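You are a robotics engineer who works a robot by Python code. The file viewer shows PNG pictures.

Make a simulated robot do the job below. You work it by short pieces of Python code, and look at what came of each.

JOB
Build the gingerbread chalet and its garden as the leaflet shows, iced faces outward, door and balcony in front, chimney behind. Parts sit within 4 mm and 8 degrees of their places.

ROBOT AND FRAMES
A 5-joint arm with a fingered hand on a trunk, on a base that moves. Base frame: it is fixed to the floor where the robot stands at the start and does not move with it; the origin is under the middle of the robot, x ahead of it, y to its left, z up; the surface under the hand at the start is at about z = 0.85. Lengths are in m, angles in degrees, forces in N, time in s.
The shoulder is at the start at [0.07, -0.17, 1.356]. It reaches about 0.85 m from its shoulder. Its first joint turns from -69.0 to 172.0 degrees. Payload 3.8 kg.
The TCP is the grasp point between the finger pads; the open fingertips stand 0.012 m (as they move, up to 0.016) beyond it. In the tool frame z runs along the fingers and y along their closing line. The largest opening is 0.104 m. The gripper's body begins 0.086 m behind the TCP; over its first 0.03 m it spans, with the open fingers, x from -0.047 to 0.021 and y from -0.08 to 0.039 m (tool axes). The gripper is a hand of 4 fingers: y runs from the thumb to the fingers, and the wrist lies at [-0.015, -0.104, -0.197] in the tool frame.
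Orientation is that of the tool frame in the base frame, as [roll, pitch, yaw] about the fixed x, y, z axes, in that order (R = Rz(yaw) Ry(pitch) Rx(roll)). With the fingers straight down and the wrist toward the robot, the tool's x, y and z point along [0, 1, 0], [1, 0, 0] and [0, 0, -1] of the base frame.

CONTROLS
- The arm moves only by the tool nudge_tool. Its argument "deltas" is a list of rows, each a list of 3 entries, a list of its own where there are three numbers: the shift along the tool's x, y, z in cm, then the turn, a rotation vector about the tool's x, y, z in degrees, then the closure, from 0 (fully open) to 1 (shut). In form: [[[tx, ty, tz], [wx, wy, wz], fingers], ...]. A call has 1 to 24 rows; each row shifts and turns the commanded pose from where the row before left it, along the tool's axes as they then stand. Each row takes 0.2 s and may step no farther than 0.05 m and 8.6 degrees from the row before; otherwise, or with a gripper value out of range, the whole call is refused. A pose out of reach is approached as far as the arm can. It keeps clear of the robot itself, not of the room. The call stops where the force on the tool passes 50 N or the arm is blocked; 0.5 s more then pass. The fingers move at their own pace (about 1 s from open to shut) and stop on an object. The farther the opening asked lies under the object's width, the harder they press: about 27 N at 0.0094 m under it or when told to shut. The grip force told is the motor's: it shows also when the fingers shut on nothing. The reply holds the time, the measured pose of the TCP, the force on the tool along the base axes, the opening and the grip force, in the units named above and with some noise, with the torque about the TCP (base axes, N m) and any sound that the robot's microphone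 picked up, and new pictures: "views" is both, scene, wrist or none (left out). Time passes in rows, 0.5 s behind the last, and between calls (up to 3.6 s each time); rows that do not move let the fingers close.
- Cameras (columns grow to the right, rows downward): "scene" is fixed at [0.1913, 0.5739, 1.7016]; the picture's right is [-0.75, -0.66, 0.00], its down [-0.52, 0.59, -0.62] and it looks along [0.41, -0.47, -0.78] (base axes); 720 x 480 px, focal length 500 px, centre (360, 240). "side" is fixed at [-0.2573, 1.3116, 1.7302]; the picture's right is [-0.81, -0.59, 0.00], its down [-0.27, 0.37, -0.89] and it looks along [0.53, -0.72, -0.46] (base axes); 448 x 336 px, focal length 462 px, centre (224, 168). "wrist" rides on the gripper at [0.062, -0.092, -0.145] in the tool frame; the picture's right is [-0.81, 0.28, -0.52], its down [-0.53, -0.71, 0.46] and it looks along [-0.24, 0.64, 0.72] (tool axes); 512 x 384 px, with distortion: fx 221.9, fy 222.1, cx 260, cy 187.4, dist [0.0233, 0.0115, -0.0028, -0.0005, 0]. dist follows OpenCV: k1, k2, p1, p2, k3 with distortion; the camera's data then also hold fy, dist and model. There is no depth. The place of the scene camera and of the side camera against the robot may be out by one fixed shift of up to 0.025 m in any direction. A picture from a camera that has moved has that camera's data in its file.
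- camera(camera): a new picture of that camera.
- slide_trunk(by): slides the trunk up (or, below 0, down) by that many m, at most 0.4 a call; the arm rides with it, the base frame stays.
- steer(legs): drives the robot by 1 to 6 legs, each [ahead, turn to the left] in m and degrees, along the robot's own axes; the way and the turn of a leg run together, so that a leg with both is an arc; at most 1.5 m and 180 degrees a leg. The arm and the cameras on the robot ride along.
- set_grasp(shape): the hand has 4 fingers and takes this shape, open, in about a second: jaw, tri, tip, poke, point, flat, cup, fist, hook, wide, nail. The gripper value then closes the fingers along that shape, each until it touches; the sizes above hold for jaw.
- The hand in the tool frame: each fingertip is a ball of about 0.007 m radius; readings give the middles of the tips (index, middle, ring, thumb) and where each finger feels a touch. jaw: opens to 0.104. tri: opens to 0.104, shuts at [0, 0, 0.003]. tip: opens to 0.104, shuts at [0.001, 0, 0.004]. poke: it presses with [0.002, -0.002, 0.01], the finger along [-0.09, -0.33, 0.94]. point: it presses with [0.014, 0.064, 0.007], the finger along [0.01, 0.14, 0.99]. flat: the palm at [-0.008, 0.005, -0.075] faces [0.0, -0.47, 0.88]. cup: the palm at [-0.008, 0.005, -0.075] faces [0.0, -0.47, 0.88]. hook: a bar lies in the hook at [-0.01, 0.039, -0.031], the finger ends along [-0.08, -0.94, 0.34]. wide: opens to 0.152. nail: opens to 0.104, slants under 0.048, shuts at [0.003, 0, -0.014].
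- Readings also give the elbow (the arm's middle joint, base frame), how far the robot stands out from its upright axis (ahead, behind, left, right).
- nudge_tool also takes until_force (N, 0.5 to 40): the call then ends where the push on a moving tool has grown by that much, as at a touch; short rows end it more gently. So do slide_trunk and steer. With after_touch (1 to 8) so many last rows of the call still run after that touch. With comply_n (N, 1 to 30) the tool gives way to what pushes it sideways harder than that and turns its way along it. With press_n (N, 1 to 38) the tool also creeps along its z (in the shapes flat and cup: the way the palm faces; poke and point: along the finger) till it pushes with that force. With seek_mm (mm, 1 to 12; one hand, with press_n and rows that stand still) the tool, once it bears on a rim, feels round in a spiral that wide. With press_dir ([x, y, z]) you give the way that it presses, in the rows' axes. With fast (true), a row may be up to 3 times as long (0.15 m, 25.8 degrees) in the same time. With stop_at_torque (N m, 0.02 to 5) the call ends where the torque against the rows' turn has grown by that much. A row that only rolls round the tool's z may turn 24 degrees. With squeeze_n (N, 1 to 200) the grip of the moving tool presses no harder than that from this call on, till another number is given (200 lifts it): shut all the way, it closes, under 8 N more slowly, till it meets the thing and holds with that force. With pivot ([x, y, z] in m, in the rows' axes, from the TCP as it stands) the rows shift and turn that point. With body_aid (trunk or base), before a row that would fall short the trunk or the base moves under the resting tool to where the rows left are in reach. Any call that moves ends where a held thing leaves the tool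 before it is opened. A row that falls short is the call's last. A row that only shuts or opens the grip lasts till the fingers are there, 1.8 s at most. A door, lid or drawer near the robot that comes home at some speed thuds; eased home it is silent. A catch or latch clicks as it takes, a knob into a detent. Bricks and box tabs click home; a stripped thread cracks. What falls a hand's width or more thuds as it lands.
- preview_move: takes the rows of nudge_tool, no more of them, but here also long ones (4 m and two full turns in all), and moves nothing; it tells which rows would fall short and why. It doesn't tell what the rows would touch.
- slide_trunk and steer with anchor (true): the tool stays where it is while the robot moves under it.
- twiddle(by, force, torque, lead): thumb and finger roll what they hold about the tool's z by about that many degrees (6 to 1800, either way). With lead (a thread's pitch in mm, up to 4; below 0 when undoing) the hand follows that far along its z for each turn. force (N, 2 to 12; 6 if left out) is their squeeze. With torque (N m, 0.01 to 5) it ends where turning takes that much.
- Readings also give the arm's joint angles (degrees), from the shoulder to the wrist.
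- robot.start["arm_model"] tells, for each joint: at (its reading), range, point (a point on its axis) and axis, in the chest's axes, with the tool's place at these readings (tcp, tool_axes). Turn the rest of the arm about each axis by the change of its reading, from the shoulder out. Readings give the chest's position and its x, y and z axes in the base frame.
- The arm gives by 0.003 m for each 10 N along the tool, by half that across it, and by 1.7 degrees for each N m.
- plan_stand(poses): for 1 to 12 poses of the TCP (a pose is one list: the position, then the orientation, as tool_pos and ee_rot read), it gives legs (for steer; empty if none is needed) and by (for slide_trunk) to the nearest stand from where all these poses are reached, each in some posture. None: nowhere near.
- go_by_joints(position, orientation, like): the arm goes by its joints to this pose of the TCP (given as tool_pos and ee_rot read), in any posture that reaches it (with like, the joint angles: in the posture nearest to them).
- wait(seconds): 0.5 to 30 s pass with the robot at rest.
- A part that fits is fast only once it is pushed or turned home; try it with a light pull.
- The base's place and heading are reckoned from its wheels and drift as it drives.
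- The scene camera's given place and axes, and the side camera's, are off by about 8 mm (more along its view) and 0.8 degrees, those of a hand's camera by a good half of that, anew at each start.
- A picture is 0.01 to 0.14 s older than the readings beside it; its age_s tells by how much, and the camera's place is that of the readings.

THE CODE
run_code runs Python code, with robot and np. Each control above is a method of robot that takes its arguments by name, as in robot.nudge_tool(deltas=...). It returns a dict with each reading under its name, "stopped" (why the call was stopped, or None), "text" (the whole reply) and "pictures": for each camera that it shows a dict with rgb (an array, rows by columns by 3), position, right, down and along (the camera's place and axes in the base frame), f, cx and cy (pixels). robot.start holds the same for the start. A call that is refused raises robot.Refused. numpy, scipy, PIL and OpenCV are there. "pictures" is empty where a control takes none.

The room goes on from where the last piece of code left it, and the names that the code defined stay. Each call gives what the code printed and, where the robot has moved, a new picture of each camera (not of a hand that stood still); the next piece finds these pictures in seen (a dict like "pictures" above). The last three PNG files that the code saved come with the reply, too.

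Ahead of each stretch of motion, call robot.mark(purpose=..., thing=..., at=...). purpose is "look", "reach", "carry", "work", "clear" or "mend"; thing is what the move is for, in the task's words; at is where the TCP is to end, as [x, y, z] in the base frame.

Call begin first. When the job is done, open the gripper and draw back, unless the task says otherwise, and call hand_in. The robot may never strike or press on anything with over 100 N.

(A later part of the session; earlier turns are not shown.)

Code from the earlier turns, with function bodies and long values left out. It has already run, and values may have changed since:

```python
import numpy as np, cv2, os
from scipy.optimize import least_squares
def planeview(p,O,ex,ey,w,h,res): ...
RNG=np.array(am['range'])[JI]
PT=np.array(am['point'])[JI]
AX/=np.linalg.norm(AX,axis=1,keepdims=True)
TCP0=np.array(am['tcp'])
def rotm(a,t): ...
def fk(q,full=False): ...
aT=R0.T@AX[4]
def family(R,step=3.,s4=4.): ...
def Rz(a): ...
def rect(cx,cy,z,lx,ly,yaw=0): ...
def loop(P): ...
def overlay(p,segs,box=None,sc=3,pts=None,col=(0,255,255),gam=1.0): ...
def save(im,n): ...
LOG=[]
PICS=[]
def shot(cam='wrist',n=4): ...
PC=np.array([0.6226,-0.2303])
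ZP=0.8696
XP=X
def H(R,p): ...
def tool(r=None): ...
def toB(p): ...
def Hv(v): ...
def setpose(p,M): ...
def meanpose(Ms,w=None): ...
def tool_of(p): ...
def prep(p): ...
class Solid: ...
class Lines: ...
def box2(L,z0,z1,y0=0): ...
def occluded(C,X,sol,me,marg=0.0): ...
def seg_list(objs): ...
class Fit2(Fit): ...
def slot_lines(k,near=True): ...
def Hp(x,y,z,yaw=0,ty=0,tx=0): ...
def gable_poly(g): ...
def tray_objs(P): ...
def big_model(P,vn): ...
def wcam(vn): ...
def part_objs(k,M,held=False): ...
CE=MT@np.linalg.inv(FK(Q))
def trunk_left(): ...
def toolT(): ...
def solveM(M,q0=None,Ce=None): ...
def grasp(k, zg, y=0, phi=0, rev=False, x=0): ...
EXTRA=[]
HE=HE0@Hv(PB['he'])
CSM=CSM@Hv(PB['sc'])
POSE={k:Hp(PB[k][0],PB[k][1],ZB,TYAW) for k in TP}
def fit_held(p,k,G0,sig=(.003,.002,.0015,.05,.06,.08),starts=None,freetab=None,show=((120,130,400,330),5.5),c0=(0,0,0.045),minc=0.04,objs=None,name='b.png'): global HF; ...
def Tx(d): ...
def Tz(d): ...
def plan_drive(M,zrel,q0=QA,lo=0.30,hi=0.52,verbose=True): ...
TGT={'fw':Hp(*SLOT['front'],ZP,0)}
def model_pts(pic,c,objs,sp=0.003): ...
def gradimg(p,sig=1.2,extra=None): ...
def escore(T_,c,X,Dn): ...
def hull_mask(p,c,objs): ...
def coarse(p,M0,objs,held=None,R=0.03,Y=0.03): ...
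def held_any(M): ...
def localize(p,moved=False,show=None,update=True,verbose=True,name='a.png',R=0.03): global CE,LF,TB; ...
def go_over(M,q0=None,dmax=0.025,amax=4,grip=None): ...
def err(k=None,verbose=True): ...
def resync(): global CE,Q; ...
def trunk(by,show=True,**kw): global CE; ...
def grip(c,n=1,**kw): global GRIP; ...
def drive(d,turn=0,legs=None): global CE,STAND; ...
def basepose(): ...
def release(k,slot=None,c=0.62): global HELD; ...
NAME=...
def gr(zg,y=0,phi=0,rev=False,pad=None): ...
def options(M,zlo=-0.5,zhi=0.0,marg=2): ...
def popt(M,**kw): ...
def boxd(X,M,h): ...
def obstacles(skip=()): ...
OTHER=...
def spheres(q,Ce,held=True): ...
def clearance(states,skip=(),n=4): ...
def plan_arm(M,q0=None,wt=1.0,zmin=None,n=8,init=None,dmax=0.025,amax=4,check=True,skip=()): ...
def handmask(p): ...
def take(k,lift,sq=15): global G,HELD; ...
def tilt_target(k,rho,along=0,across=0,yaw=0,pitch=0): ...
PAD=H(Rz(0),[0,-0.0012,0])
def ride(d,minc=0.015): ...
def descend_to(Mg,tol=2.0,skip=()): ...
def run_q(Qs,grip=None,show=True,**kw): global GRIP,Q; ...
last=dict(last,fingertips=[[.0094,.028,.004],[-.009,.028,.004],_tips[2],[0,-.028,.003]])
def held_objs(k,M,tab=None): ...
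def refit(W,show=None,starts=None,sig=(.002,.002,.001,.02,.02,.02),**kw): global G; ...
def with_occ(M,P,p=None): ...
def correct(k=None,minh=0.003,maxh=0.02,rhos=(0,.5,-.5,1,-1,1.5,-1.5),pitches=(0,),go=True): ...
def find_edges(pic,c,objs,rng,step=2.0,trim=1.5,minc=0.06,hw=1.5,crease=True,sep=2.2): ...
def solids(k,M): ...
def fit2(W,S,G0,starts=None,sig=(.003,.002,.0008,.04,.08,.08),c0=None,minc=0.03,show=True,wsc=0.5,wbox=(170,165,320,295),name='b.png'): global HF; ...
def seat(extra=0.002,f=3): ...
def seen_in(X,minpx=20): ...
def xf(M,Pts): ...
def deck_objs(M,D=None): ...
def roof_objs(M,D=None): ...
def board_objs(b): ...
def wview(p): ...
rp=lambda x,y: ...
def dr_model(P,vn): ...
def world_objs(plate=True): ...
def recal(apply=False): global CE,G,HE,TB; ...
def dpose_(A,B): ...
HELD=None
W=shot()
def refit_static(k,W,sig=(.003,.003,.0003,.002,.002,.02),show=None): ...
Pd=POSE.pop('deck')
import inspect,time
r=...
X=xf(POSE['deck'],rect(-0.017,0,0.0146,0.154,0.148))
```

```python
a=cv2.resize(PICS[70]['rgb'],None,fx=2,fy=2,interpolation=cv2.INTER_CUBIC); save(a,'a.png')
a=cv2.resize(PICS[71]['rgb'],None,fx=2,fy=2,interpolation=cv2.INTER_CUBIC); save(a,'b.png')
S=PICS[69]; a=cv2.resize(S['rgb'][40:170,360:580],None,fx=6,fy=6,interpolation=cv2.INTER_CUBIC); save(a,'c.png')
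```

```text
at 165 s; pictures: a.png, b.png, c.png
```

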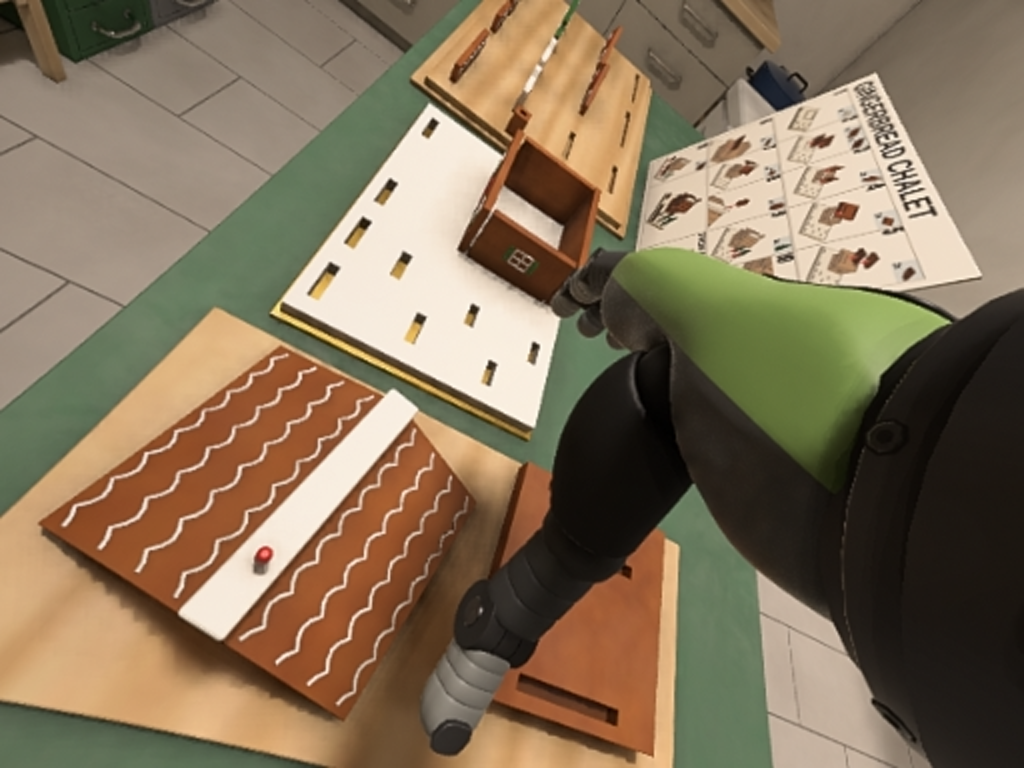

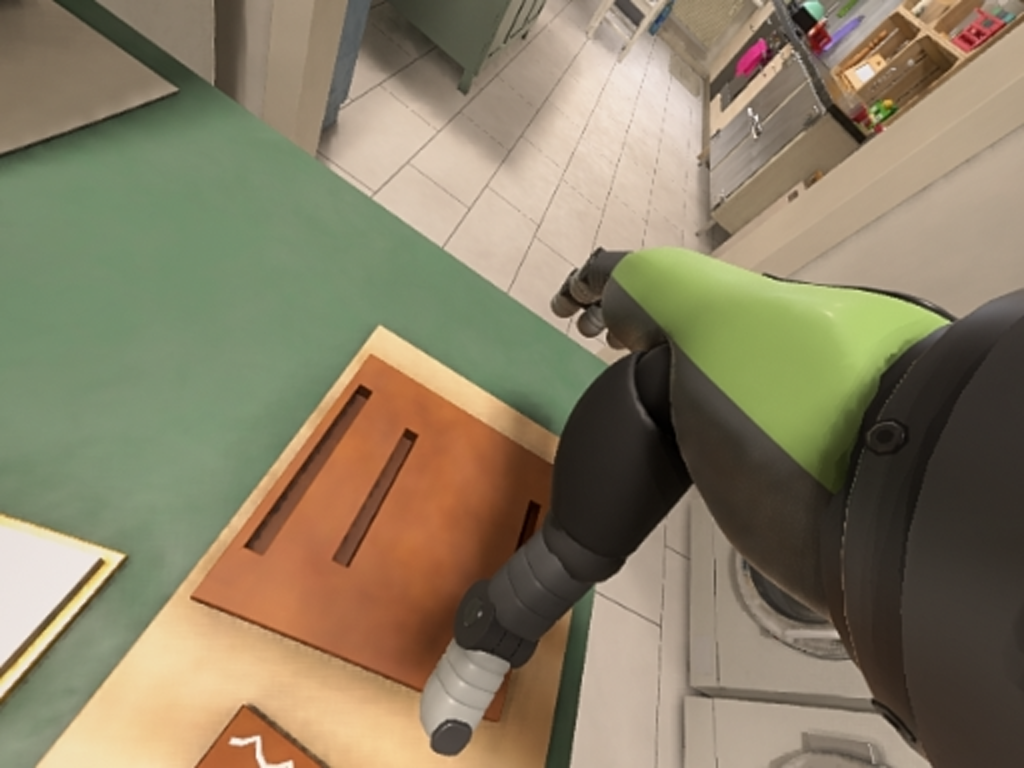

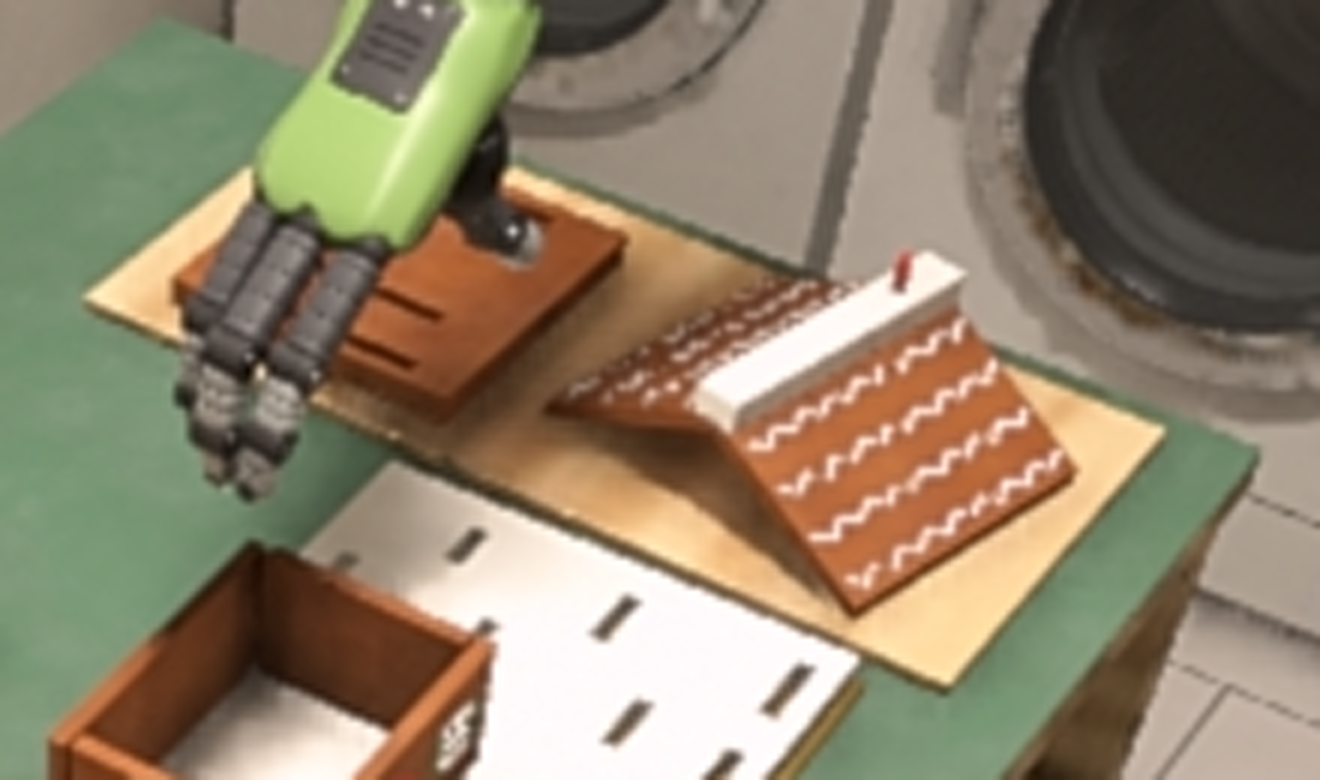

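```python
print('aT',aT);print(PT);print(AX);print(TCP0);print(PAD)
seen_=set()
for r in LOG:
    key=(r.get('shape'),round(r['finger_gap'],3))
    if key in seen_: continue
    seen_.add(key); print(r['clock'],r.get('shape'),r['finger_gap'],r['grip_force'],r['fingertips'])
for r in LOG[-14:]: print(r['clock'],r['tool_pos'],r['finger_gap'],r['grip_force'],r.get('mean force') or r['ft_force'],r['moment'],r.get('touch'))
print(XP.keys()); print(EXTRA, OTHER.keys())
```

```text
aT [0.0001 0.6019 0.7986]
[[ 0.0699 -0.1001  0.0001]
 [ 0.0699 -0.1693  0.0001]
 [ 0.2864 -0.4003  0.1262]
 [ 0.3957 -0.3383 -0.1296]
 [ 0.4288 -0.3383 -0.1736]]
[[ 0.     -1.      0.0002]
 [-0.6019  0.0002  0.7986]
 [ 0.5435  0.7328  0.4094]
 [ 0.5435  0.7328  0.4094]
 [ 0.6018  0.     -0.7987]]
[ 0.5001 -0.3234 -0.3269]
[[ 1.      0.      0.      0.    ]
 [ 0.      1.      0.     -0.0012]
 [ 0.      0.      1.      0.    ]
 [ 0.      0.      0.      1.    ]]
0.0 jaw 0.1035 0.0 [[0.0058, 0.0578, 0.0031], [-0.0113, 0.0587, 0.0043], [-0.0274, 0.0586, -0.001], [0.0001, -0.0588, 0.0018]]
4.8 jaw 0.1036 0.1 [[0.0058, 0.0578, 0.0031], [-0.0113, 0.0587, 0.0043], [-0.0274, 0.0586, -0.001], [0.0001, -0.0588, 0.0018]]
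12.3 jaw 0.069 0.0 [[0.0057, 0.0405, 0.0038], [-0.0116, 0.0398, 0.0038], [-0.0271, 0.0408, 0.0004], [0.0011, -0.0409, 0.0042]]
14.4 jaw 0.0383 0.1 [[0.006, 0.0276, 0.0046], [-0.0114, 0.0274, 0.0041], [-0.0269, 0.0286, 0.0003], [0.0001, -0.0274, 0.0028]]
23.1 jaw 0.0018 15.0 [[0.0051, 0.0063, 0.0046], [-0.011, 0.0065, 0.0041], [-0.028, 0.0045, 0.001], [0.0002, -0.0109, 0.0036]]
53.0 jaw 0.0007 14.3 [[0.006, 0.0056, 0.0054], [-0.0109, 0.0034, 0.0027], [-0.0269, 0.0003, 0.0013], [0.0013, -0.0133, 0.003]]
55.3 jaw 0.0001 15.5 [[0.006, 0.0056, 0.0054], [-0.0109, 0.0034, 0.0027], [-0.0269, 0.0003, 0.0013], [0.0011, -0.0123, 0.0026]]
76.2 jaw 0.0392 0.1 [[0.0057, 0.026, 0.0043], [-0.0105, 0.0274, 0.0044], [-0.0278, 0.0262, 0.0], [0.0003, -0.0284, 0.0033]]
77.8 jaw 0.0395 0.0 [[0.0057, 0.026, 0.0043], [-0.0105, 0.0274, 0.0044], [-0.0278, 0.0262, 0.0], [0.0003, -0.0284, 0.0033]]
78.7 tri 0.0967 0.1 [[0.0094, 0.058, 0.0036], [-0.0091, 0.0596, 0.0036], [-0.0245, -0.0068, -0.0535], [0.0007, -0.0574, 0.0025]]
81.0 tri 0.0982 0.1 [[0.0094, 0.058, 0.0036], [-0.0091, 0.0596, 0.0036], [-0.0243, -0.0075, -0.0549], [-0.0001, -0.0604, 0.0012]]
83.2 tri 0.0368 0.1 [[0.0088, 0.0255, 0.0038], [-0.0086, 0.0272, 0.0043], [-0.0246, -0.0065, -0.0561], [-0.0011, -0.0272, 0.0025]]
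86.2 tri 0.0007 15.0 [[0.0087, 0.0056, 0.0048], [-0.0084, 0.0069, 0.0032], [-0.0244, -0.0073, -0.0608], [-0.0001, -0.0103, 0.0025]]
100.3 tri 0.0001 14.8 [[0.0085, 0.0041, 0.005], [-0.0083, 0.007, 0.005], [-0.0254, -0.0049, -0.0662], [-0.0001, -0.0103, 0.0025]]
111.0 tri 0.0393 0.0 [[0.0091, 0.0277, 0.0043], [-0.0081, 0.0274, 0.004], [-0.0242, -0.0068, -0.057], [0.0002, -0.0275, 0.0036]]
113.9 tri 0.0397 0.2 [[0.0091, 0.0277, 0.0043], [-0.0081, 0.0274, 0.004], [-0.0257, -0.0075, -0.056], [0.0002, -0.0275, 0.0036]]
122.7 tri 0.0044 7.3 [[0.0087, 0.0056, 0.0042], [-0.0082, 0.0065, 0.0041], [-0.0257, -0.0075, -0.056], [0.0, -0.0151, 0.0025]]
124.4 tri 0.0025 6.7 [[0.0087, 0.0056, 0.0042], [-0.0088, 0.0071, 0.004], [-0.0255, -0.0052, -0.065], [-0.0011, -0.0126, 0.0028]]
141.0 tri 0.0016 6.8 [[0.0089, 0.0058, 0.0044], [-0.0093, 0.007, 0.0041], [-0.0249, -0.0045, -0.0652], [0.0008, -0.0116, 0.0033]]
145.2 wide 0.148 0.2 [[0.0055, 0.0811, -0.0143], [-0.0114, 0.079, -0.0099], [-0.0269, 0.0752, -0.0122], [-0.0002, -0.0826, -0.0127]]
147.2 wide 0.152 0.0 [[0.0059, 0.0813, -0.0144], [-0.011, 0.0833, -0.013], [-0.027, 0.0828, -0.0169], [0.0002, -0.0835, -0.0151]]
157.6 wide 0.1503 4.9 [[0.0055, 0.0822, -0.0143], [-0.0112, 0.0818, -0.0111], [-0.0275, 0.0823, -0.0139], [0.0001, -0.0842, -0.015]]
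158.9 wide 0.1491 4.9 [[0.0058, 0.0809, -0.0133], [-0.011, 0.0798, -0.0107], [-0.027, 0.0807, -0.0146], [0.0001, -0.082, -0.0137]]
160.0 wide 0.1472 4.8 [[0.006, 0.08, -0.0115], [-0.011, 0.0798, -0.0107], [-0.0265, 0.0816, -0.0145], [0.0001, -0.082, -0.0137]]
161.0 wide 0.1452 6.1 [[0.006, 0.0773, -0.0118], [-0.0113, 0.0782, -0.0092], [-0.0271, 0.0796, -0.0134], [0.0002, -0.08, -0.0125]]
151.4 [0.8458, -0.4855, 0.9816] 0.152 0.1 [1.1, -0.7, -0.2] [0.02, -0.01, -0.03] None
153.1 [0.8455, -0.4865, 0.8876] 0.152 0.0 [-0.3, 0.3, -0.1] [0.02, 0.01, 0.01] None
155.0 [0.8463, -0.4866, 0.8686] 0.152 0.1 [0.5, 0.2, 0.1] [-0.03, 0.13, -0.07] [None, None, None, [0.0009, -0.0758, -0.0132]]
155.6 [0.8452, -0.4863, 0.8672] 0.152 0.0 [0.4, 0.1, 4.4] [-0.02, 0.26, 0.01] [None, None, None, [-0.0013, -0.0734, -0.0152]]
156.3 [0.8439, -0.4864, 0.8644] 0.1521 0.1 [0.6, 0.4, 7.4] [-0.03, 0.53, 0.07] [[0.0071, 0.0749, -0.0172], None, None, [0.0004, -0.073, -0.016]]
156.9 [0.8438, -0.4859, 0.8647] 0.1521 0.1 [-0.6, -0.8, 5.6] [0.0, 0.38, 0.03] [[0.0062, 0.0751, -0.0173], None, None, [-0.0011, -0.0739, -0.0156]]
157.6 [0.8447, -0.4856, 0.8658] 0.1503 4.9 [0.62, -0.53, 6.47] [0.04, 0.5, 0.02] [[0.0056, 0.0748, -0.0158], [-0.0115, 0.0745, -0.0107], None, [-0.0005, -0.0733, -0.0146]]
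158.9 [0.8446, -0.487, 0.8689] 0.1491 4.9 [0.1, -1.2, 0.5] [-0.02, 0.18, 0.03] [[0.0054, 0.074, -0.0157], [-0.0111, 0.0738, -0.011], [-0.0269, 0.0733, -0.0143], [-0.0009, -0.0732, -0.0124]]
160.0 [0.8448, -0.487, 0.869] 0.1472 4.8 [0.8, 0.13, -0.23] [0.01, 0.18, -0.02] [[0.006, 0.0736, -0.0137], [-0.0101, 0.0743, -0.0097], None, [0.0008, -0.0741, -0.0121]]
161.0 [0.8456, -0.4861, 0.8737] 0.1452 6.1 [0.6, -1.2, -0.3] [-0.03, 0.19, -0.03] [[0.0059, 0.0722, -0.0125], [-0.0115, 0.0722, -0.0088], None, [-0.0014, -0.0752, -0.0086]]
162.1 [0.8457, -0.4863, 0.8737] 0.1521 0.0 [0.32, 0.0, 0.09] [0.0, 0.0, 0.0] None
163.3 [0.8439, -0.4857, 0.869] 0.1516 0.1 [-0.2, 0.1, 1.6] [0.0, 0.04, 0.05] [None, None, None, [0.0001, -0.0749, -0.0133]]
164.2 [0.8444, -0.4879, 0.8696] 0.1474 4.9 [0.34, -0.33, 1.49] [0.0, 0.19, 0.03] [[0.0057, 0.0738, -0.0112], [-0.012, 0.0724, -0.0106], [-0.0269, 0.0734, -0.0125], [0.0003, -0.0754, -0.0127]]
165.1 [0.8443, -0.4877, 0.8695] 0.1475 5.3 [0.51, -0.48, 2.76] [0.01, 0.14, 0.06] [[0.006, 0.0732, -0.0121], [-0.0107, 0.0725, -0.0099], [-0.0269, 0.0732, -0.012], [-0.0002, -0.0749, -0.0121]]
dict_keys(['leafBL', 'leafTL', 'leafTR', 'leafBR', 'trayFL', 'trayFLu', 'trayBR', 'tabFL', 'tabFR', 'chim', 'fwL', 'fwR', 'bwL', 'bwR', 'sw1L', 'sw1R', 'sw2L', 'sw2R', 'g1top', 'g2top', 'tr1', 'tr2', 'tr3', 'pFR', 'pFL', 'pBL', 'pBR'])
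[<Lines object at 0x7f012ffa73d0>] dict_keys(['tr', 'sh', 'roof', 'deck'])
at 165 s; pictures: none, as the robot has not moved
```

```python
for i,p in enumerate(PICS):
    if 0.02<p['rd']['finger_gap']<0.08 or p['cam']!='wrist': print(i,p['cam'],p['rd']['clock'],p['rd']['shape'],p['rd']['finger_gap'],p['rd']['tool_pos'],p['rd']['ee_rot'])
def sideview(p,x=0.008,res=0.00025):
    c=setpose(p,HE)
    im=planeview(c,[x,-0.09,-0.13],[0,1,0],[0,0,1],0.19,0.16,res).copy()
    for y in np.arange(-0.08,0.1,0.02):
        for z in np.arange(-0.12,0.03,0.02): cv2.drawMarker(im,(int((y+0.09)/res),int((z+0.13)/res)),(0,0,255),cv2.MARKER_CROSS,7)
    for t in p['rd']['fingertips']: cv2.circle(im,(int((t[1]+0.09)/res),int((t[2]+0.13)/res)),int(0.007/res),(255,0,0),1)
    return im
save(np.hstack([sideview(PICS[66]),sideview(PICS[64])]),'a.png')
save(cv2.resize(PICS[66]['rgb'][100:330,180:420],None,fx=4,fy=4,interpolation=cv2.INTER_CUBIC),'b.png')
```

```text
2 scene 1.7 jaw 0.1035 [0.5008, -0.3244, 1.1284] [180.0, 0.1, 90.0]
3 side 1.7 jaw 0.1035 [0.5008, -0.3244, 1.1284] [180.0, 0.1, 90.0]
7 wrist 12.3 jaw 0.069 [0.6028, 0.3839, 1.0531] [162.3, -1.6, 136.1]
8 wrist 14.4 jaw 0.0383 [0.7237, 0.4423, 1.0277] [173.6, -0.5, 98.2]
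9 wrist 16.0 jaw 0.0385 [0.7329, 0.4402, 0.9932] [180.0, 0.1, 93.3]
10 wrist 21.0 jaw 0.0385 [0.7323, 0.4393, 0.9187] [180.0, 0.1, 93.3]
17 wrist 43.0 jaw 0.0382 [0.6317, -0.142, 1.0005] [180.0, -1.1, 99.5]
18 wrist 46.2 jaw 0.0382 [0.6256, 0.3711, 1.0012] [179.9, -1.1, 98.9]
19 wrist 47.9 jaw 0.0382 [0.7642, 0.2575, 1.0051] [-177.7, 24.8, 97.3]
20 wrist 49.6 jaw 0.0382 [0.7656, 0.2579, 0.9125] [-177.8, 24.9, 97.4]
30 wrist 77.8 jaw 0.0395 [0.7322, -0.1502, 0.9924] [-178.8, 20.8, -77.3]
32 wrist 83.2 tri 0.0368 [0.6914, 0.0792, 0.9362] [179.8, 15.3, -88.3]
33 wrist 84.1 tri 0.0368 [0.6916, 0.0805, 0.9185] [179.9, 15.3, -88.3]
45 scene 106.6 tri 0.0001 [0.6836, -0.0937, 0.9341] [176.8, 15.8, -177.8]
47 scene 107.7 tri 0.0001 [0.6844, -0.0919, 0.932] [174.2, 16.5, 176.0]
49 scene 109.7 tri 0.0001 [0.6853, -0.0913, 0.916] [174.0, 16.5, 176.2]
50 wrist 113.9 tri 0.0397 [0.6848, -0.0929, 1.115] [174.2, 16.4, 176.1]
51 wrist 116.0 tri 0.0397 [0.6849, 0.126, 1.1156] [174.2, 16.4, 176.1]
52 wrist 119.5 tri 0.0397 [0.7786, 0.0797, 0.9841] [180.0, -0.3, 91.3]
53 wrist 119.5 tri 0.0397 [0.7786, 0.0797, 0.9841] [180.0, -0.3, 91.3]
54 wrist 120.8 tri 0.0397 [0.7787, 0.0794, 0.9179] [179.9, -0.3, 91.3]
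59 scene 133.3 tri 0.0 [0.6969, -0.2221, 0.9961] [-177.4, -1.6, 179.8]
62 scene 138.0 tri 0.0006 [0.6971, -0.2259, 0.936] [-176.6, -0.9, 175.6]
65 scene 141.0 tri 0.0016 [0.6975, -0.2259, 0.9164] [-176.5, -0.4, 177.0]
66 wrist 144.2 tri 0.0396 [0.6964, -0.2251, 1.0256] [-176.4, -0.5, 177.0]
68 side 145.2 wide 0.148 [0.6962, -0.2251, 1.0261] [-176.4, -0.5, 177.0]
69 scene 145.2 wide 0.148 [0.6962, -0.2251, 1.0261] [-176.4, -0.5, 177.0]
at 165 s; pictures: a.png, b.png
```

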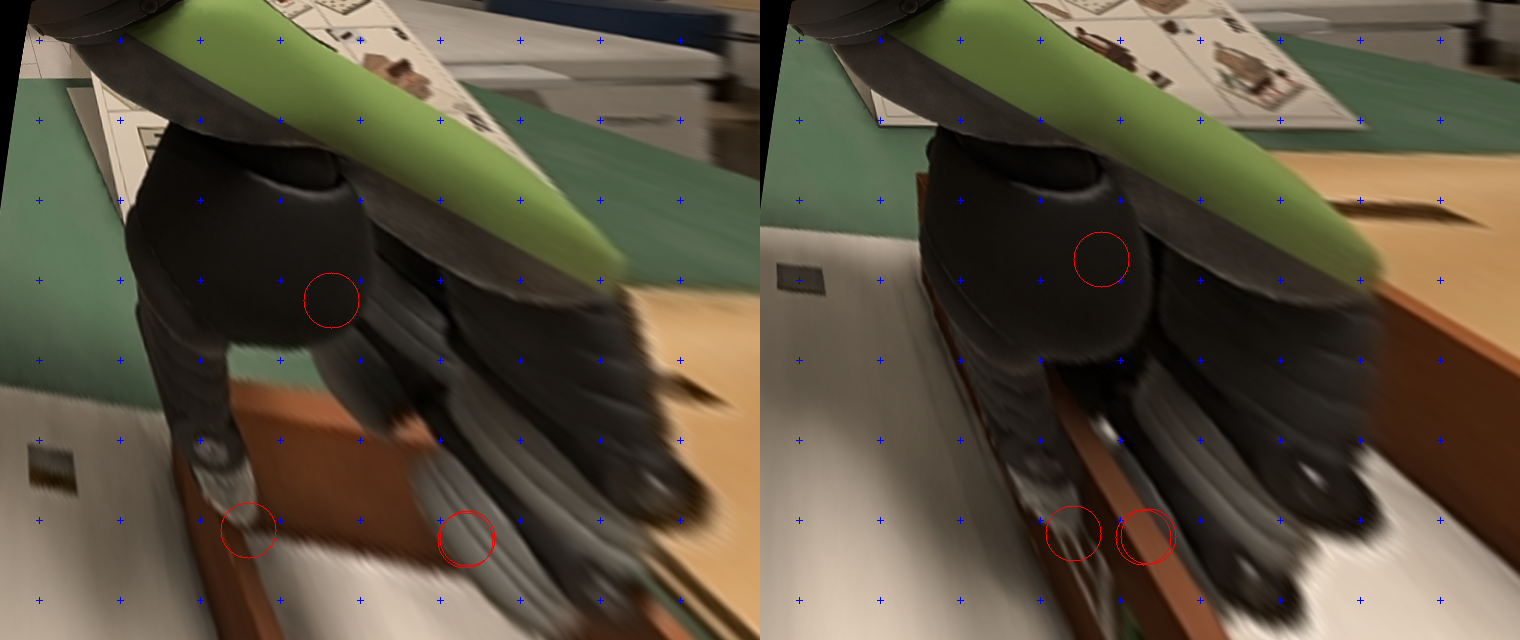

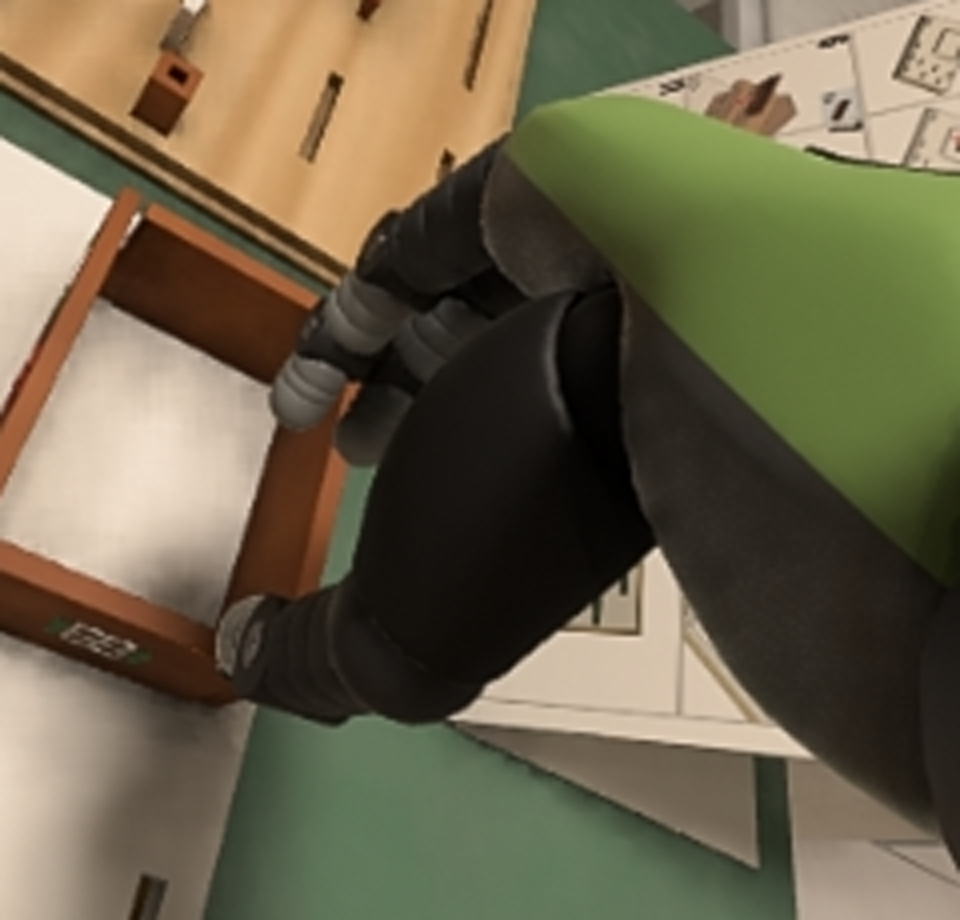

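```python
def sv2(i,M,x=0.012,res=0.0003):
    p=PICS[i]; c=setpose(p,np.linalg.inv(M)@CSM)
    im=planeview(c,[x,-0.09,-0.13],[0,1,0],[0,0,1],0.19,0.16,res).copy()
    im=(255*(im/255.)**0.7).astype(np.uint8)
    for y in np.arange(-0.08,0.1,0.02):
        for z in np.arange(-0.12,0.03,0.02): cv2.drawMarker(im,(int((y+0.09)/res),int((z+0.13)/res)),(0,0,255),cv2.MARKER_CROSS,7)
    for t in p['rd']['fingertips']: cv2.circle(im,(int((t[1]+0.09)/res),int((t[2]+0.13)/res)),int(0.007/res),(255,0,0),1)
    print(i,(c['position']).round(2))
    return im
M2=PICS[1].get('MT'); print(PICS[1]['rd']['clock'],PICS[4]['rd']['clock'])
M2=H(Rz(-5),[0,0,0])@tool(PICS[2]['rd'])
save(np.hstack([sv2(2,M2),sv2(59,PICS[58]['MT']),sv2(69,PICS[66]['MT'])]),'a.png')
print([ (i,PICS[i]['rd']['clock']) for i in (57,58,59,60)])
```

```text
1.7 4.8
2 [ 0.91 -0.3  -0.56]
59 [ 0.48  0.75 -0.71]
69 [ 0.5   0.72 -0.7 ]
[(57, 131.3), (58, 133.3), (59, 133.3), (60, 134.6)]
at 165 s; pictures: a.png
```

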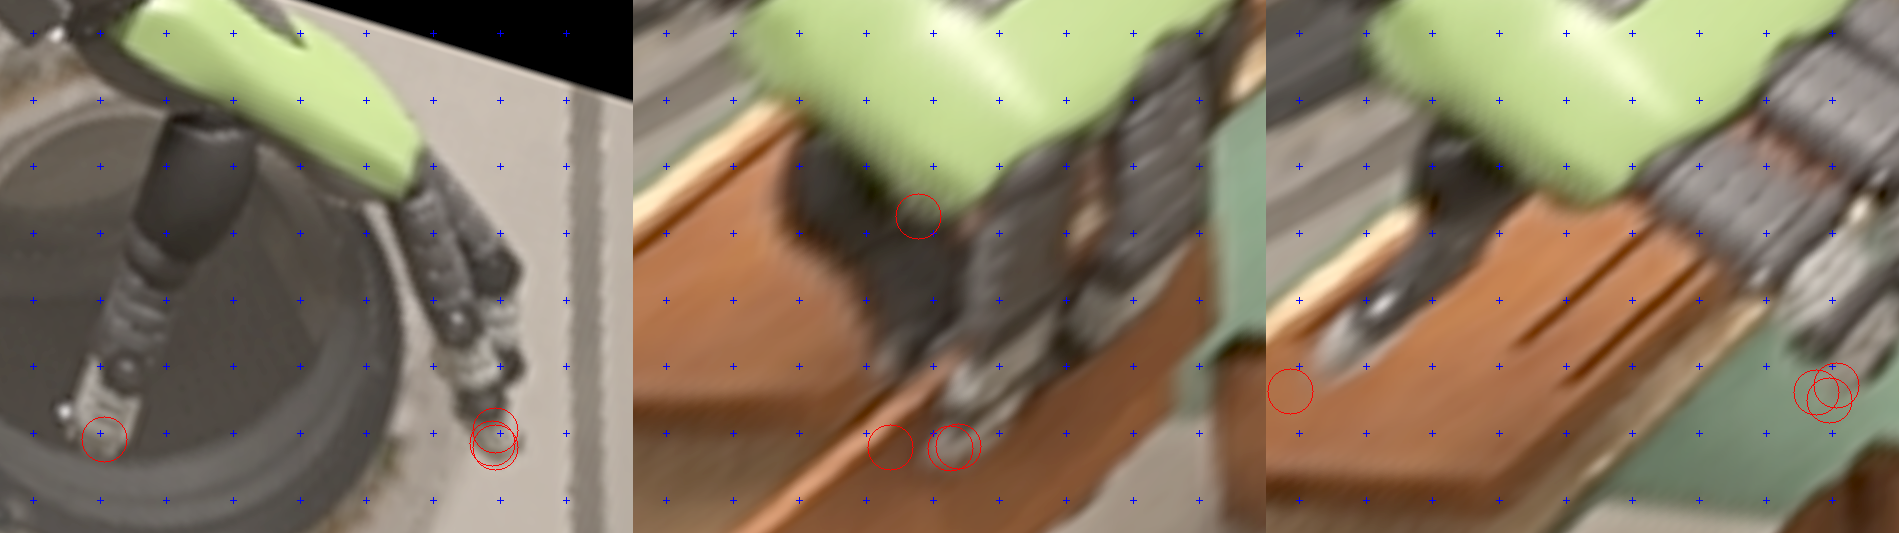

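```python
def pinchR(p):   # tool axes in the deck's frame: fingers under the balcony, thumb on top, tool z leaning p from vertical toward deck +x
    s,c=np.sin(np.radians(p)),np.cos(np.radians(p)); y=np.array([-c,0,-s]); z=np.array([s,0,-c]); return np.array([np.cross(y,z),y,z]).T
print(basepose())
for nm,D in (('pick',POSE['deck']),('place',TGT['deck'])):
    for p in (37,45,55,70):
        M=D@H(pinchR(p),[-0.078,0,0.0073]); print(nm,p); 
        L=np.linalg.inv(CE)@M; F=family(L[:3,:3],2,3)
        F=F[(np.abs(F[:,6]-L[1,3])<0.01)]; seen_=set()
        for r in F[np.argsort(F[:,5])]:
            key=(round(r[5]/0.08),round(r[7]/0.12))
            if key in seen_: continue
            seen_.add(key); print('   x %.3f z %.3f drive %.3f'%(r[5],r[7],L[0,3]-r[5]),r[:5].round(0))
```

```text
[ 0.046 -0.922  1.278 86.983]
pick 37
   x -0.231 z -0.193 drive 0.745 [  90.  115.    5.  -95. -116.]
   x -0.230 z -0.178 drive 0.745 [  90.  115.    8.  -98. -116.]
   x -0.190 z -0.194 drive 0.705 [  90.  111.    5.  -95. -112.]
   x -0.190 z -0.179 drive 0.705 [  90.  111.    8.  -98. -112.]
   x 0.233 z -0.108 drive 0.281 [  90.   71.   23. -113.  -72.]
   x 0.257 z -0.211 drive 0.257 [ 90.  69.   2. -92. -70.]
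   x 0.296 z -0.151 drive 0.218 [  90.   65.   14. -104.  -66.]
   x 0.297 z -0.211 drive 0.217 [ 90.  65.   2. -92. -66.]
pick 45
   x -0.256 z -0.165 drive 0.771 [  82.  115.    2.  -92. -116.]
   x -0.198 z -0.069 drive 0.712 [  82.  111.   23. -113. -112.]
   x 0.216 z -0.144 drive 0.299 [  82.   71.   20. -110.  -72.]
   x 0.226 z -0.235 drive 0.289 [ 82.  69.   2. -92. -70.]
pick 55
   x -0.280 z -0.106 drive 0.795 [  72.  115.    2.  -92. -116.]
   x -0.276 z -0.091 drive 0.790 [  72.  115.    5.  -95. -116.]
   x -0.261 z -0.049 drive 0.775 [  72.  115.   14. -104. -116.]
   x -0.187 z -0.028 drive 0.701 [  72.  109.   23. -113. -110.]
   x 0.192 z -0.153 drive 0.323 [  72.   71.   23. -113.  -72.]
   x 0.196 z -0.216 drive 0.318 [  72.   69.   11. -101.  -70.]
   x 0.200 z -0.202 drive 0.314 [  72.   69.   14. -104.  -70.]
   x 0.208 z -0.173 drive 0.307 [  72.   69.   20. -110.  -70.]
pick 70
   x -0.296 z -0.012 drive 0.810 [  57.  115.    2.  -92. -116.]
   x -0.280 z 0.013 drive 0.794 [  57.  115.    8.  -98. -116.]
   x -0.219 z 0.061 drive 0.733 [  57.  113.   23. -113. -114.]
   x -0.185 z 0.039 drive 0.700 [  57.  109.   23. -113. -110.]
   x 0.128 z -0.290 drive 0.386 [ 57.  67.   2. -92. -68.]
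   x 0.145 z -0.301 drive 0.369 [ 57.  65.   2. -92. -66.]
   x 0.148 z -0.180 drive 0.367 [  57.   71.   23. -113.  -72.]
place 37
   x 0.591 z -0.105 drive 0.177 [  90.   29.   23. -113. -122.]
   x 0.601 z -0.163 drive 0.167 [  90.   29.   11. -101. -122.]
   x 0.602 z -0.208 drive 0.167 [  90.   29.    2.  -92. -122.]
place 45
   x 0.600 z -0.358 drive 0.169 [  74.   26.    2.  -74. -118.]
   x 0.601 z -0.161 drive 0.167 [  75.   27.   41. -114. -119.]
   x 0.608 z -0.189 drive 0.160 [  75.   27.   35. -108. -119.]
place 55
   x -0.272 z -0.673 drive 1.041 [-36.  22.   2.  33. -80.]
   x -0.199 z -0.714 drive 0.968 [-38.  22.  23.  14. -79.]
   x -0.120 z -0.707 drive 0.888 [-46.  25.  53.  -9. -75.]
   x -0.113 z -0.655 drive 0.881 [-57.  31.  71. -17. -67.]
   x 0.378 z -0.689 drive 0.391 [  32.   21.    2.  -31. -104.]
   x 0.421 z -0.658 drive 0.347 [  34.   21.    8.  -40. -105.]
   x 0.442 z -0.641 drive 0.326 [  34.   21.   14.  -45. -104.]
   x 0.522 z -0.539 drive 0.246 [  38.   22.   32.  -67. -106.]
   x 0.568 z -0.229 drive 0.201 [  54.   28.   65. -115. -115.]
   x 0.569 z -0.414 drive 0.200 [  44.   24.   47.  -88. -109.]
place 70
   x -0.321 z -0.328 drive 1.089 [ 162.  146.   98. -115.   97.]
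   x 0.080 z -0.471 drive 0.689 [-66.  60. 122. -71. -41.]
   x 0.121 z -0.511 drive 0.648 [-50.  46. 113. -72. -59.]
   x 0.202 z -0.532 drive 0.567 [-32.  38. 104. -76. -74.]
   x 0.281 z -0.510 drive 0.488 [-18.  34. 101. -84. -83.]
   x 0.367 z -0.441 drive 0.402 [ -2.  33. 101. -98. -91.]
   x 0.385 z -0.419 drive 0.383 [   2.   33.  101. -101.  -94.]
   x 0.441 z -0.343 drive 0.328 [  16.   34.   98. -110. -101.]
at 165 s; pictures: none, as the robot has not moved
```

```python
THB=np.array([0,-0.0145,0.003])      # thumb tip centre in the tool when pinching the floor
THD=np.array([-0.0837,0,0.0198])     # thumb centre in the floor's frame (in the rail slot)
def lid(tau,D=None,hx=0.055):
    D=TGT['deck'] if D is None else D
    return D@Tx(hx)@H(rotm([0,1,0],np.radians(tau)),[0,0,0])@Tx(-hx)
def ik_pt(Ce,pT,xdir,q0,loc=THB,wp=0,p0=50,D=None):
    Rc=Ce[:3,:3]
    def f(q):
        p,R=fk(q); R=Rc@R; p=Rc@p+Ce[:3,3]
        return np.r_[(p+R@loc-pT)*100,(R[:,0]-xdir)*30,wp*(np.degrees(np.arccos(np.clip(-R[2,2],-1,1)))-p0)]
    r=least_squares(f,np.clip(q0,RNG[:,0]+1e-3,RNG[:,1]-1e-3),bounds=(RNG[:,0],RNG[:,1]),max_nfev=60)
    R=Rc@fk(r.x)[1]; return r.x,np.linalg.norm(r.fun[:6]),np.degrees(np.arccos(-R[2,2]))
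print(pinchR(50)[:,0])
for d in (0.15,0.2,0.25,0.28,0.32,0.36,0.4):
  for cz in (1.25,1.3,1.35,1.4,1.45):
    Ce=CE@Tx(d); Ce=Tz(cz-Ce[2,3])@Ce; q=np.array([30,28,70,-100,-105.]); out=[]; ok=True
    for tau in (0,15,30,45,58):
        q,e,p=ik_pt(Ce,xf(lid(tau),THD),np.array([0,-1.,0]),q); out.append((p,e,np.minimum(q-RNG[:,0],RNG[:,1]-q).min(),q))
    if max(o[1] for o in out)<1.0: print(d,cz,'p',[round(o[0]) for o in out],'e',[round(o[1],1) for o in out],'marg',round(min(o[2] for o in out)),out[0][3].round(0),out[-1][3].round(0))
```

```text
[ 0. -1. -0.]
0.2 1.25 p [56, 56, 56, 55, 54] e [np.float64(0.0), np.float64(0.0), np.float64(0.0), np.float64(0.0), np.float64(0.0)] marg 4 [  46.   25.   64. -106. -111.] [  64.   33.   48. -107. -122.]
0.2 1.3 p [55, 56, 57, 57, 56] e [np.float64(0.0), np.float64(0.0), np.float64(0.0), np.float64(0.0), np.float64(0.0)] marg 11 [  43.   24.   58.  -98. -109.] [  57.   32.   50. -102. -119.]
0.2 1.35 p [55, 56, 57, 57, 57] e [np.float64(0.0), np.float64(0.0), np.float64(0.0), np.float64(0.0), np.float64(0.0)] marg 18 [  43.   23.   50.  -90. -108.] [  54.   31.   46.  -95. -117.]
0.2 1.4 p [53, 55, 56, 57, 57] e [np.float64(0.0), np.float64(0.0), np.float64(0.0), np.float64(0.0), np.float64(0.0)] marg 26 [  45.   22.   36.  -79. -108.] [  53.   30.   38.  -86. -116.]
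0.2 1.45 p [51, 52, 54, 55, 53] e [np.float64(0.8), np.float64(0.0), np.float64(0.0), np.float64(0.0), np.float64(0.1)] marg 10 [  53.   21.   12.  -62. -110.] [  60.   29.   16.  -72. -118.]
0.25 1.25 p [61, 62, 64, 65, 65] e [np.float64(0.0), np.float64(0.1), np.float64(0.7), np.float64(0.5), np.float64(0.0)] marg 0 [  34.   28.   82. -112. -108.] [  47.   37.   75. -114. -118.]
0.25 1.3 p [61, 62, 63, 65, 66] e [np.float64(0.0), np.float64(0.0), np.float64(0.0), np.float64(0.0), np.float64(0.0)] marg 5 [  31.   26.   77. -104. -106.] [  41.   35.   74. -108. -115.]
0.25 1.35 p [59, 61, 63, 64, 66] e [np.float64(0.0), np.float64(0.0), np.float64(0.0), np.float64(0.0), np.float64(0.0)] marg 12 [  30.   25.   70.  -96. -105.] [  37.   34.   70. -101. -112.]
0.25 1.4 p [58, 60, 62, 64, 65] e [np.float64(0.0), np.float64(0.0), np.float64(0.0), np.float64(0.0), np.float64(0.0)] marg 19 [  30.   23.   61.  -88. -104.] [  35.   32.   65.  -94. -111.]
0.25 1.45 p [56, 58, 60, 62, 64] e [np.float64(0.0), np.float64(0.0), np.float64(0.0), np.float64(0.0), np.float64(0.0)] marg 27 [  32.   22.   48.  -77. -104.] [  35.   31.   57.  -86. -110.]
0.28 1.3 p [63, 65, 67, 69, 71] e [np.float64(0.0), np.float64(0.0), np.float64(0.0), np.float64(0.0), np.float64(0.0)] marg 3 [  25.   28.   86. -106. -104.] [  33.   38.   84. -110. -112.]
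0.28 1.35 p [62, 64, 66, 68, 70] e [np.float64(0.0), np.float64(0.0), np.float64(0.0), np.float64(0.0), np.float64(0.0)] marg 10 [  23.   26.   79.  -99. -103.] [  29.   36.   80. -103. -109.]
0.28 1.4 p [60, 62, 64, 67, 69] e [np.float64(0.0), np.float64(0.0), np.float64(0.0), np.float64(0.0), np.float64(0.0)] marg 17 [  23.   25.   71.  -90. -102.] [  27.   34.   75.  -96. -108.]
0.28 1.45 p [59, 61, 63, 65, 67] e [np.float64(0.0), np.float64(0.0), np.float64(0.0), np.float64(0.0), np.float64(0.0)] marg 25 [  24.   23.   60.  -81. -102.] [  27.   32.   67.  -89. -107.]
0.32 1.3 p [67, 69, 72, 75, 77] e [np.float64(0.0), np.float64(0.0), np.float64(0.0), np.float64(0.0), np.float64(0.0)] marg 1 [  17.   31.   96. -109. -101.] [  23.   42.   95. -111. -107.]
0.32 1.35 p [65, 67, 70, 73, 76] e [np.float64(0.0), np.float64(0.0), np.float64(0.0), np.float64(0.0), np.float64(0.0)] marg 8 [  15.   29.   89. -101. -100.] [  20.   40.   91. -104. -105.]
0.32 1.4 p [63, 65, 68, 71, 74] e [np.float64(0.0), np.float64(0.0), np.float64(0.0), np.float64(0.0), np.float64(0.0)] marg 15 [ 14.  27.  81. -93. -99.] [  18.   37.   86.  -98. -103.]
0.32 1.45 p [61, 63, 66, 69, 71] e [np.float64(0.0), np.float64(0.0), np.float64(0.0), np.float64(0.0), np.float64(0.0)] marg 23 [ 15.  25.  72. -84. -99.] [  17.   35.   79.  -91. -102.]
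0.36 1.3 p [70, 73, 76, 80, 84] e [np.float64(0.0), np.float64(0.0), np.float64(0.0), np.float64(0.0), np.float64(0.0)] marg 0 [   8.   33.  104. -110.  -97.] [  12.   47.  104. -111. -101.]
0.36 1.35 p [68, 71, 74, 78, 81] e [np.float64(0.0), np.float64(0.0), np.float64(0.0), np.float64(0.0), np.float64(0.0)] marg 7 [   7.   31.   98. -102.  -96.] [  10.   44.  100. -105.  -99.]
0.36 1.4 p [66, 68, 71, 75, 78] e [np.float64(0.0), np.float64(0.0), np.float64(0.0), np.float64(0.0), np.float64(0.0)] marg 14 [  6.  29.  90. -94. -96.] [  8.  41.  94. -99. -98.]
0.36 1.45 p [63, 66, 69, 72, 75] e [np.float64(0.0), np.float64(0.0), np.float64(0.0), np.float64(0.0), np.float64(0.0)] marg 22 [  7.  26.  81. -86. -96.] [  8.  38.  88. -92. -97.]
0.4 1.3 p [74, 77, 81, 85, 89] e [np.float64(0.0), np.float64(0.0), np.float64(0.0), np.float64(0.0), np.float64(0.0)] marg 0 [   0.   36.  112. -110.  -93.] [   1.   52.  112. -111.  -93.]
0.4 1.35 p [71, 74, 78, 82, 86] e [np.float64(0.0), np.float64(0.0), np.float64(0.0), np.float64(0.0), np.float64(0.0)] marg 7 [  -1.   34.  105. -102.  -92.] [  -0.   48.  107. -105.  -92.]
0.4 1.4 p [68, 71, 75, 79, 82] e [np.float64(0.0), np.float64(0.0), np.float64(0.0), np.float64(0.0), np.float64(0.0)] marg 14 [ -2.  31.  98. -94. -92.] [ -1.  45. 102. -99. -91.]
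0.4 1.45 p [65, 68, 71, 75, 78] e [np.float64(0.0), np.float64(0.0), np.float64(0.0), np.float64(0.0), np.float64(0.0)] marg 21 [ -1.  28.  89. -86. -92.] [ -1.  41.  95. -92. -91.]
at 165 s; pictures: none, as the robot has not moved
```

```python
print(basepose(),toolT()[:3,3])
robot.mark(purpose='carry',thing='upper floor',at=toB(toolT()[:3,3]+[0.002,0.04,0]))
r=drive(0.04); print(r['ft_force'],r['finger_gap'],r['grip_force'],r.get('touch'))
W=shot(); Dk=POSE.pop('deck'); HELD=None
try: localize(W,True,show=True)
finally: POSE['deck']=Dk
print(basepose())
```

```text
[ 0.046 -0.922  1.278 86.983] [ 0.7987 -0.506   0.867 ]
drove [0.041 0.001] -0.0  
[0.3, -2.2, 3.7] 0.148 4.5 [[0.0057, 0.0717, -0.0114], [-0.0115, 0.0719, -0.0091], [-0.0273, 0.0727, -0.0116], [0.0001, -0.0762, -0.0105]]
coarse [55.1779 -0.003   0.      0.    ] of 185
loc d [-1.7  0.8  0.   1.3 -5.2  8.2] sd [0.2 0.2 0.2 1.2 1.2 1.9] n 232 res 0.23 inl 0.81 | vs plan [-1.08 -0.85  2.28 -0.02  0.09  0.39] tcp [ 0.7992 -0.4667  0.8693]
[ 0.047 -0.886  1.277 87.299]
at 166 s; pictures: scene, wrist, side, a.png
```

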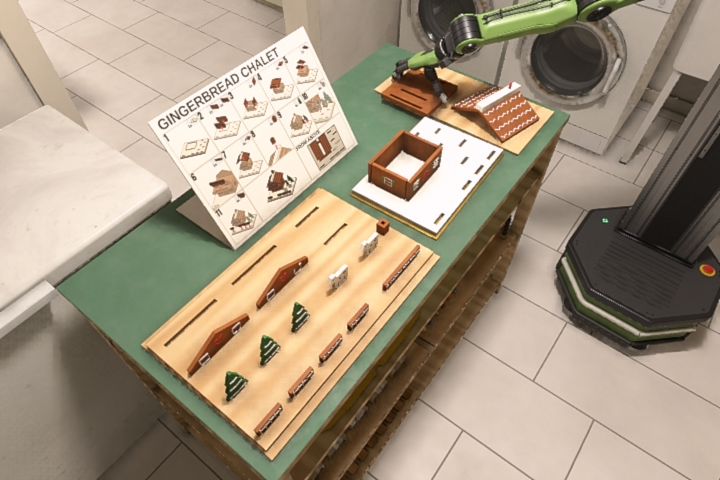

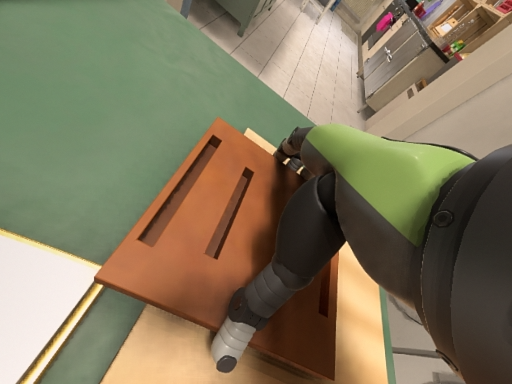

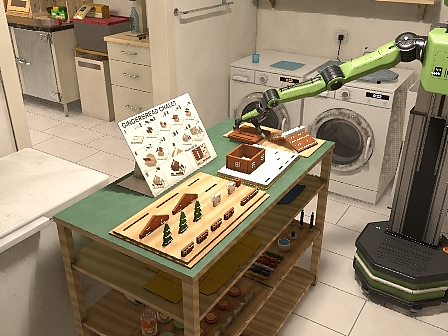

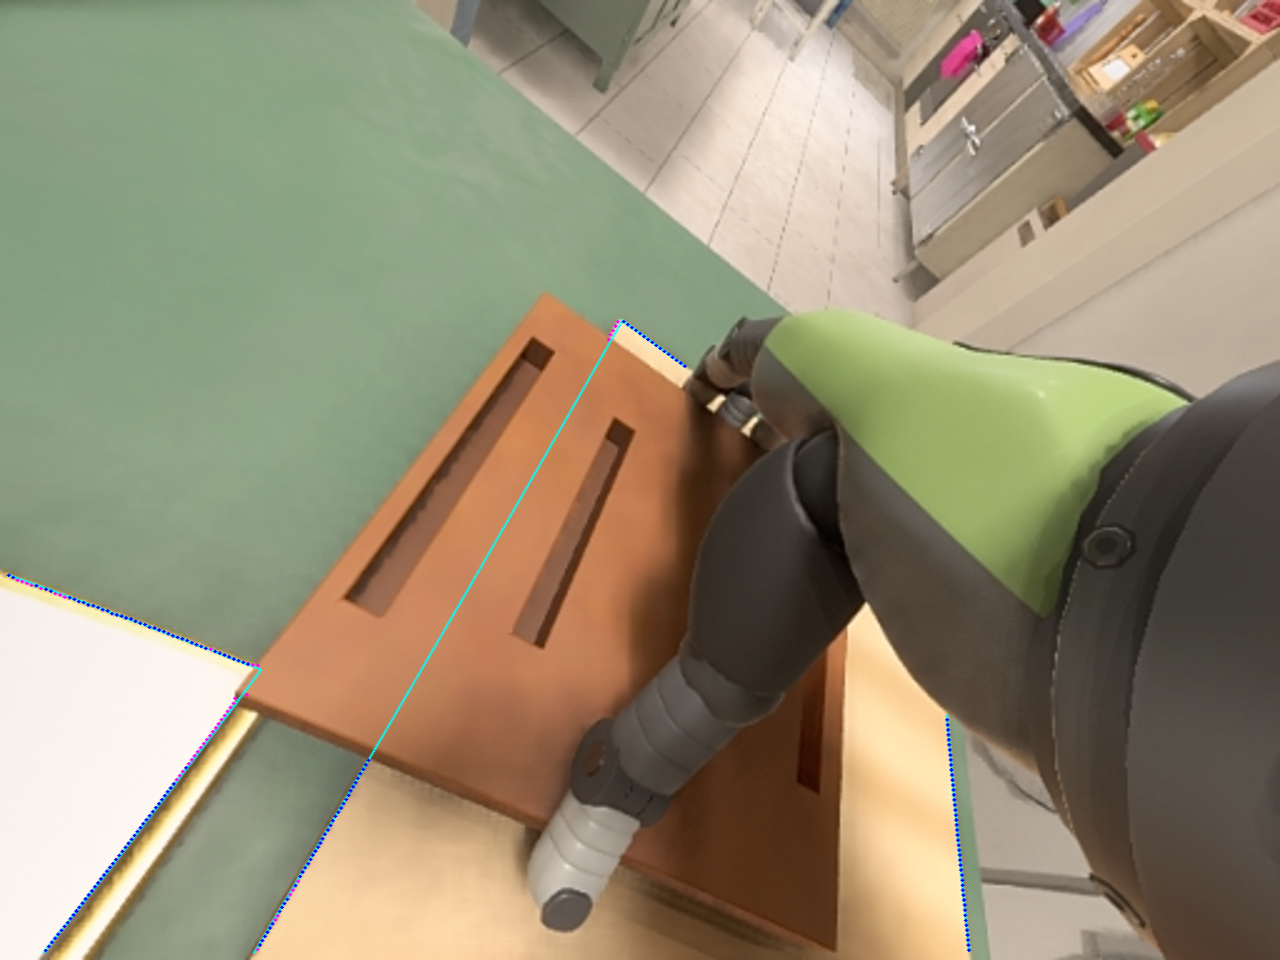

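```python
P0=POSE['deck'].copy(); POSE['deck']=H(np.eye(3),[0.0005,0.039,0])@P0
Dn=refit_static('deck',W,sig=(.004,.004,.002,.02,.02,.03),show=(None,2.5)); print(Dn.round(4)); 
print('corner',xf(Dn,[[-0.0939,-0.0741,0],[-0.0939,0.0741,0]]).round(4),'plate corner',PC[0]+.11,PC[1]-.16)
S=shot('scene'); cs=setpose(S,CSM)
im=overlay(cs,loop(rect(*PC,ZP,.22,.32)),(330,40,560,250),4) if False else None
S0=[p for p in PICS if p['cam']=='scene'][-2]
a=S['rgb'][60:250,340:520].astype(float); b=S0['rgb'][60:250,340:520].astype(float)
save(np.hstack([cv2.resize(x.astype(np.uint8),None,fx=5,fy=5,interpolation=cv2.INTER_CUBIC) for x in (a,np.clip(128+2*(a-b),0,255))]),'a.png')
save(cv2.resize(W['rgb'][230:330,40:160],None,fx=8,fy=8,interpolation=cv2.INTER_CUBIC),'b.png')
```

```text
deck moved [ 0.5  0.1  0.2  3.8  0.6 17.2] sd [0.  0.  0.  1.1 1.1 0.5] n 706 res 0.23
[[-0.0245  0.9997 -0.0033  0.7975]
 [-0.9997 -0.0245  0.0034 -0.4857]
 [ 0.0033  0.0034  1.      0.8673]
 [ 0.      0.      0.      1.    ]]
corner [[ 0.7257 -0.39    0.8668]
 [ 0.8738 -0.3937  0.8673]] plate corner 0.7326 -0.3903
at 166 s; pictures: c.png, a.png, b.png
```

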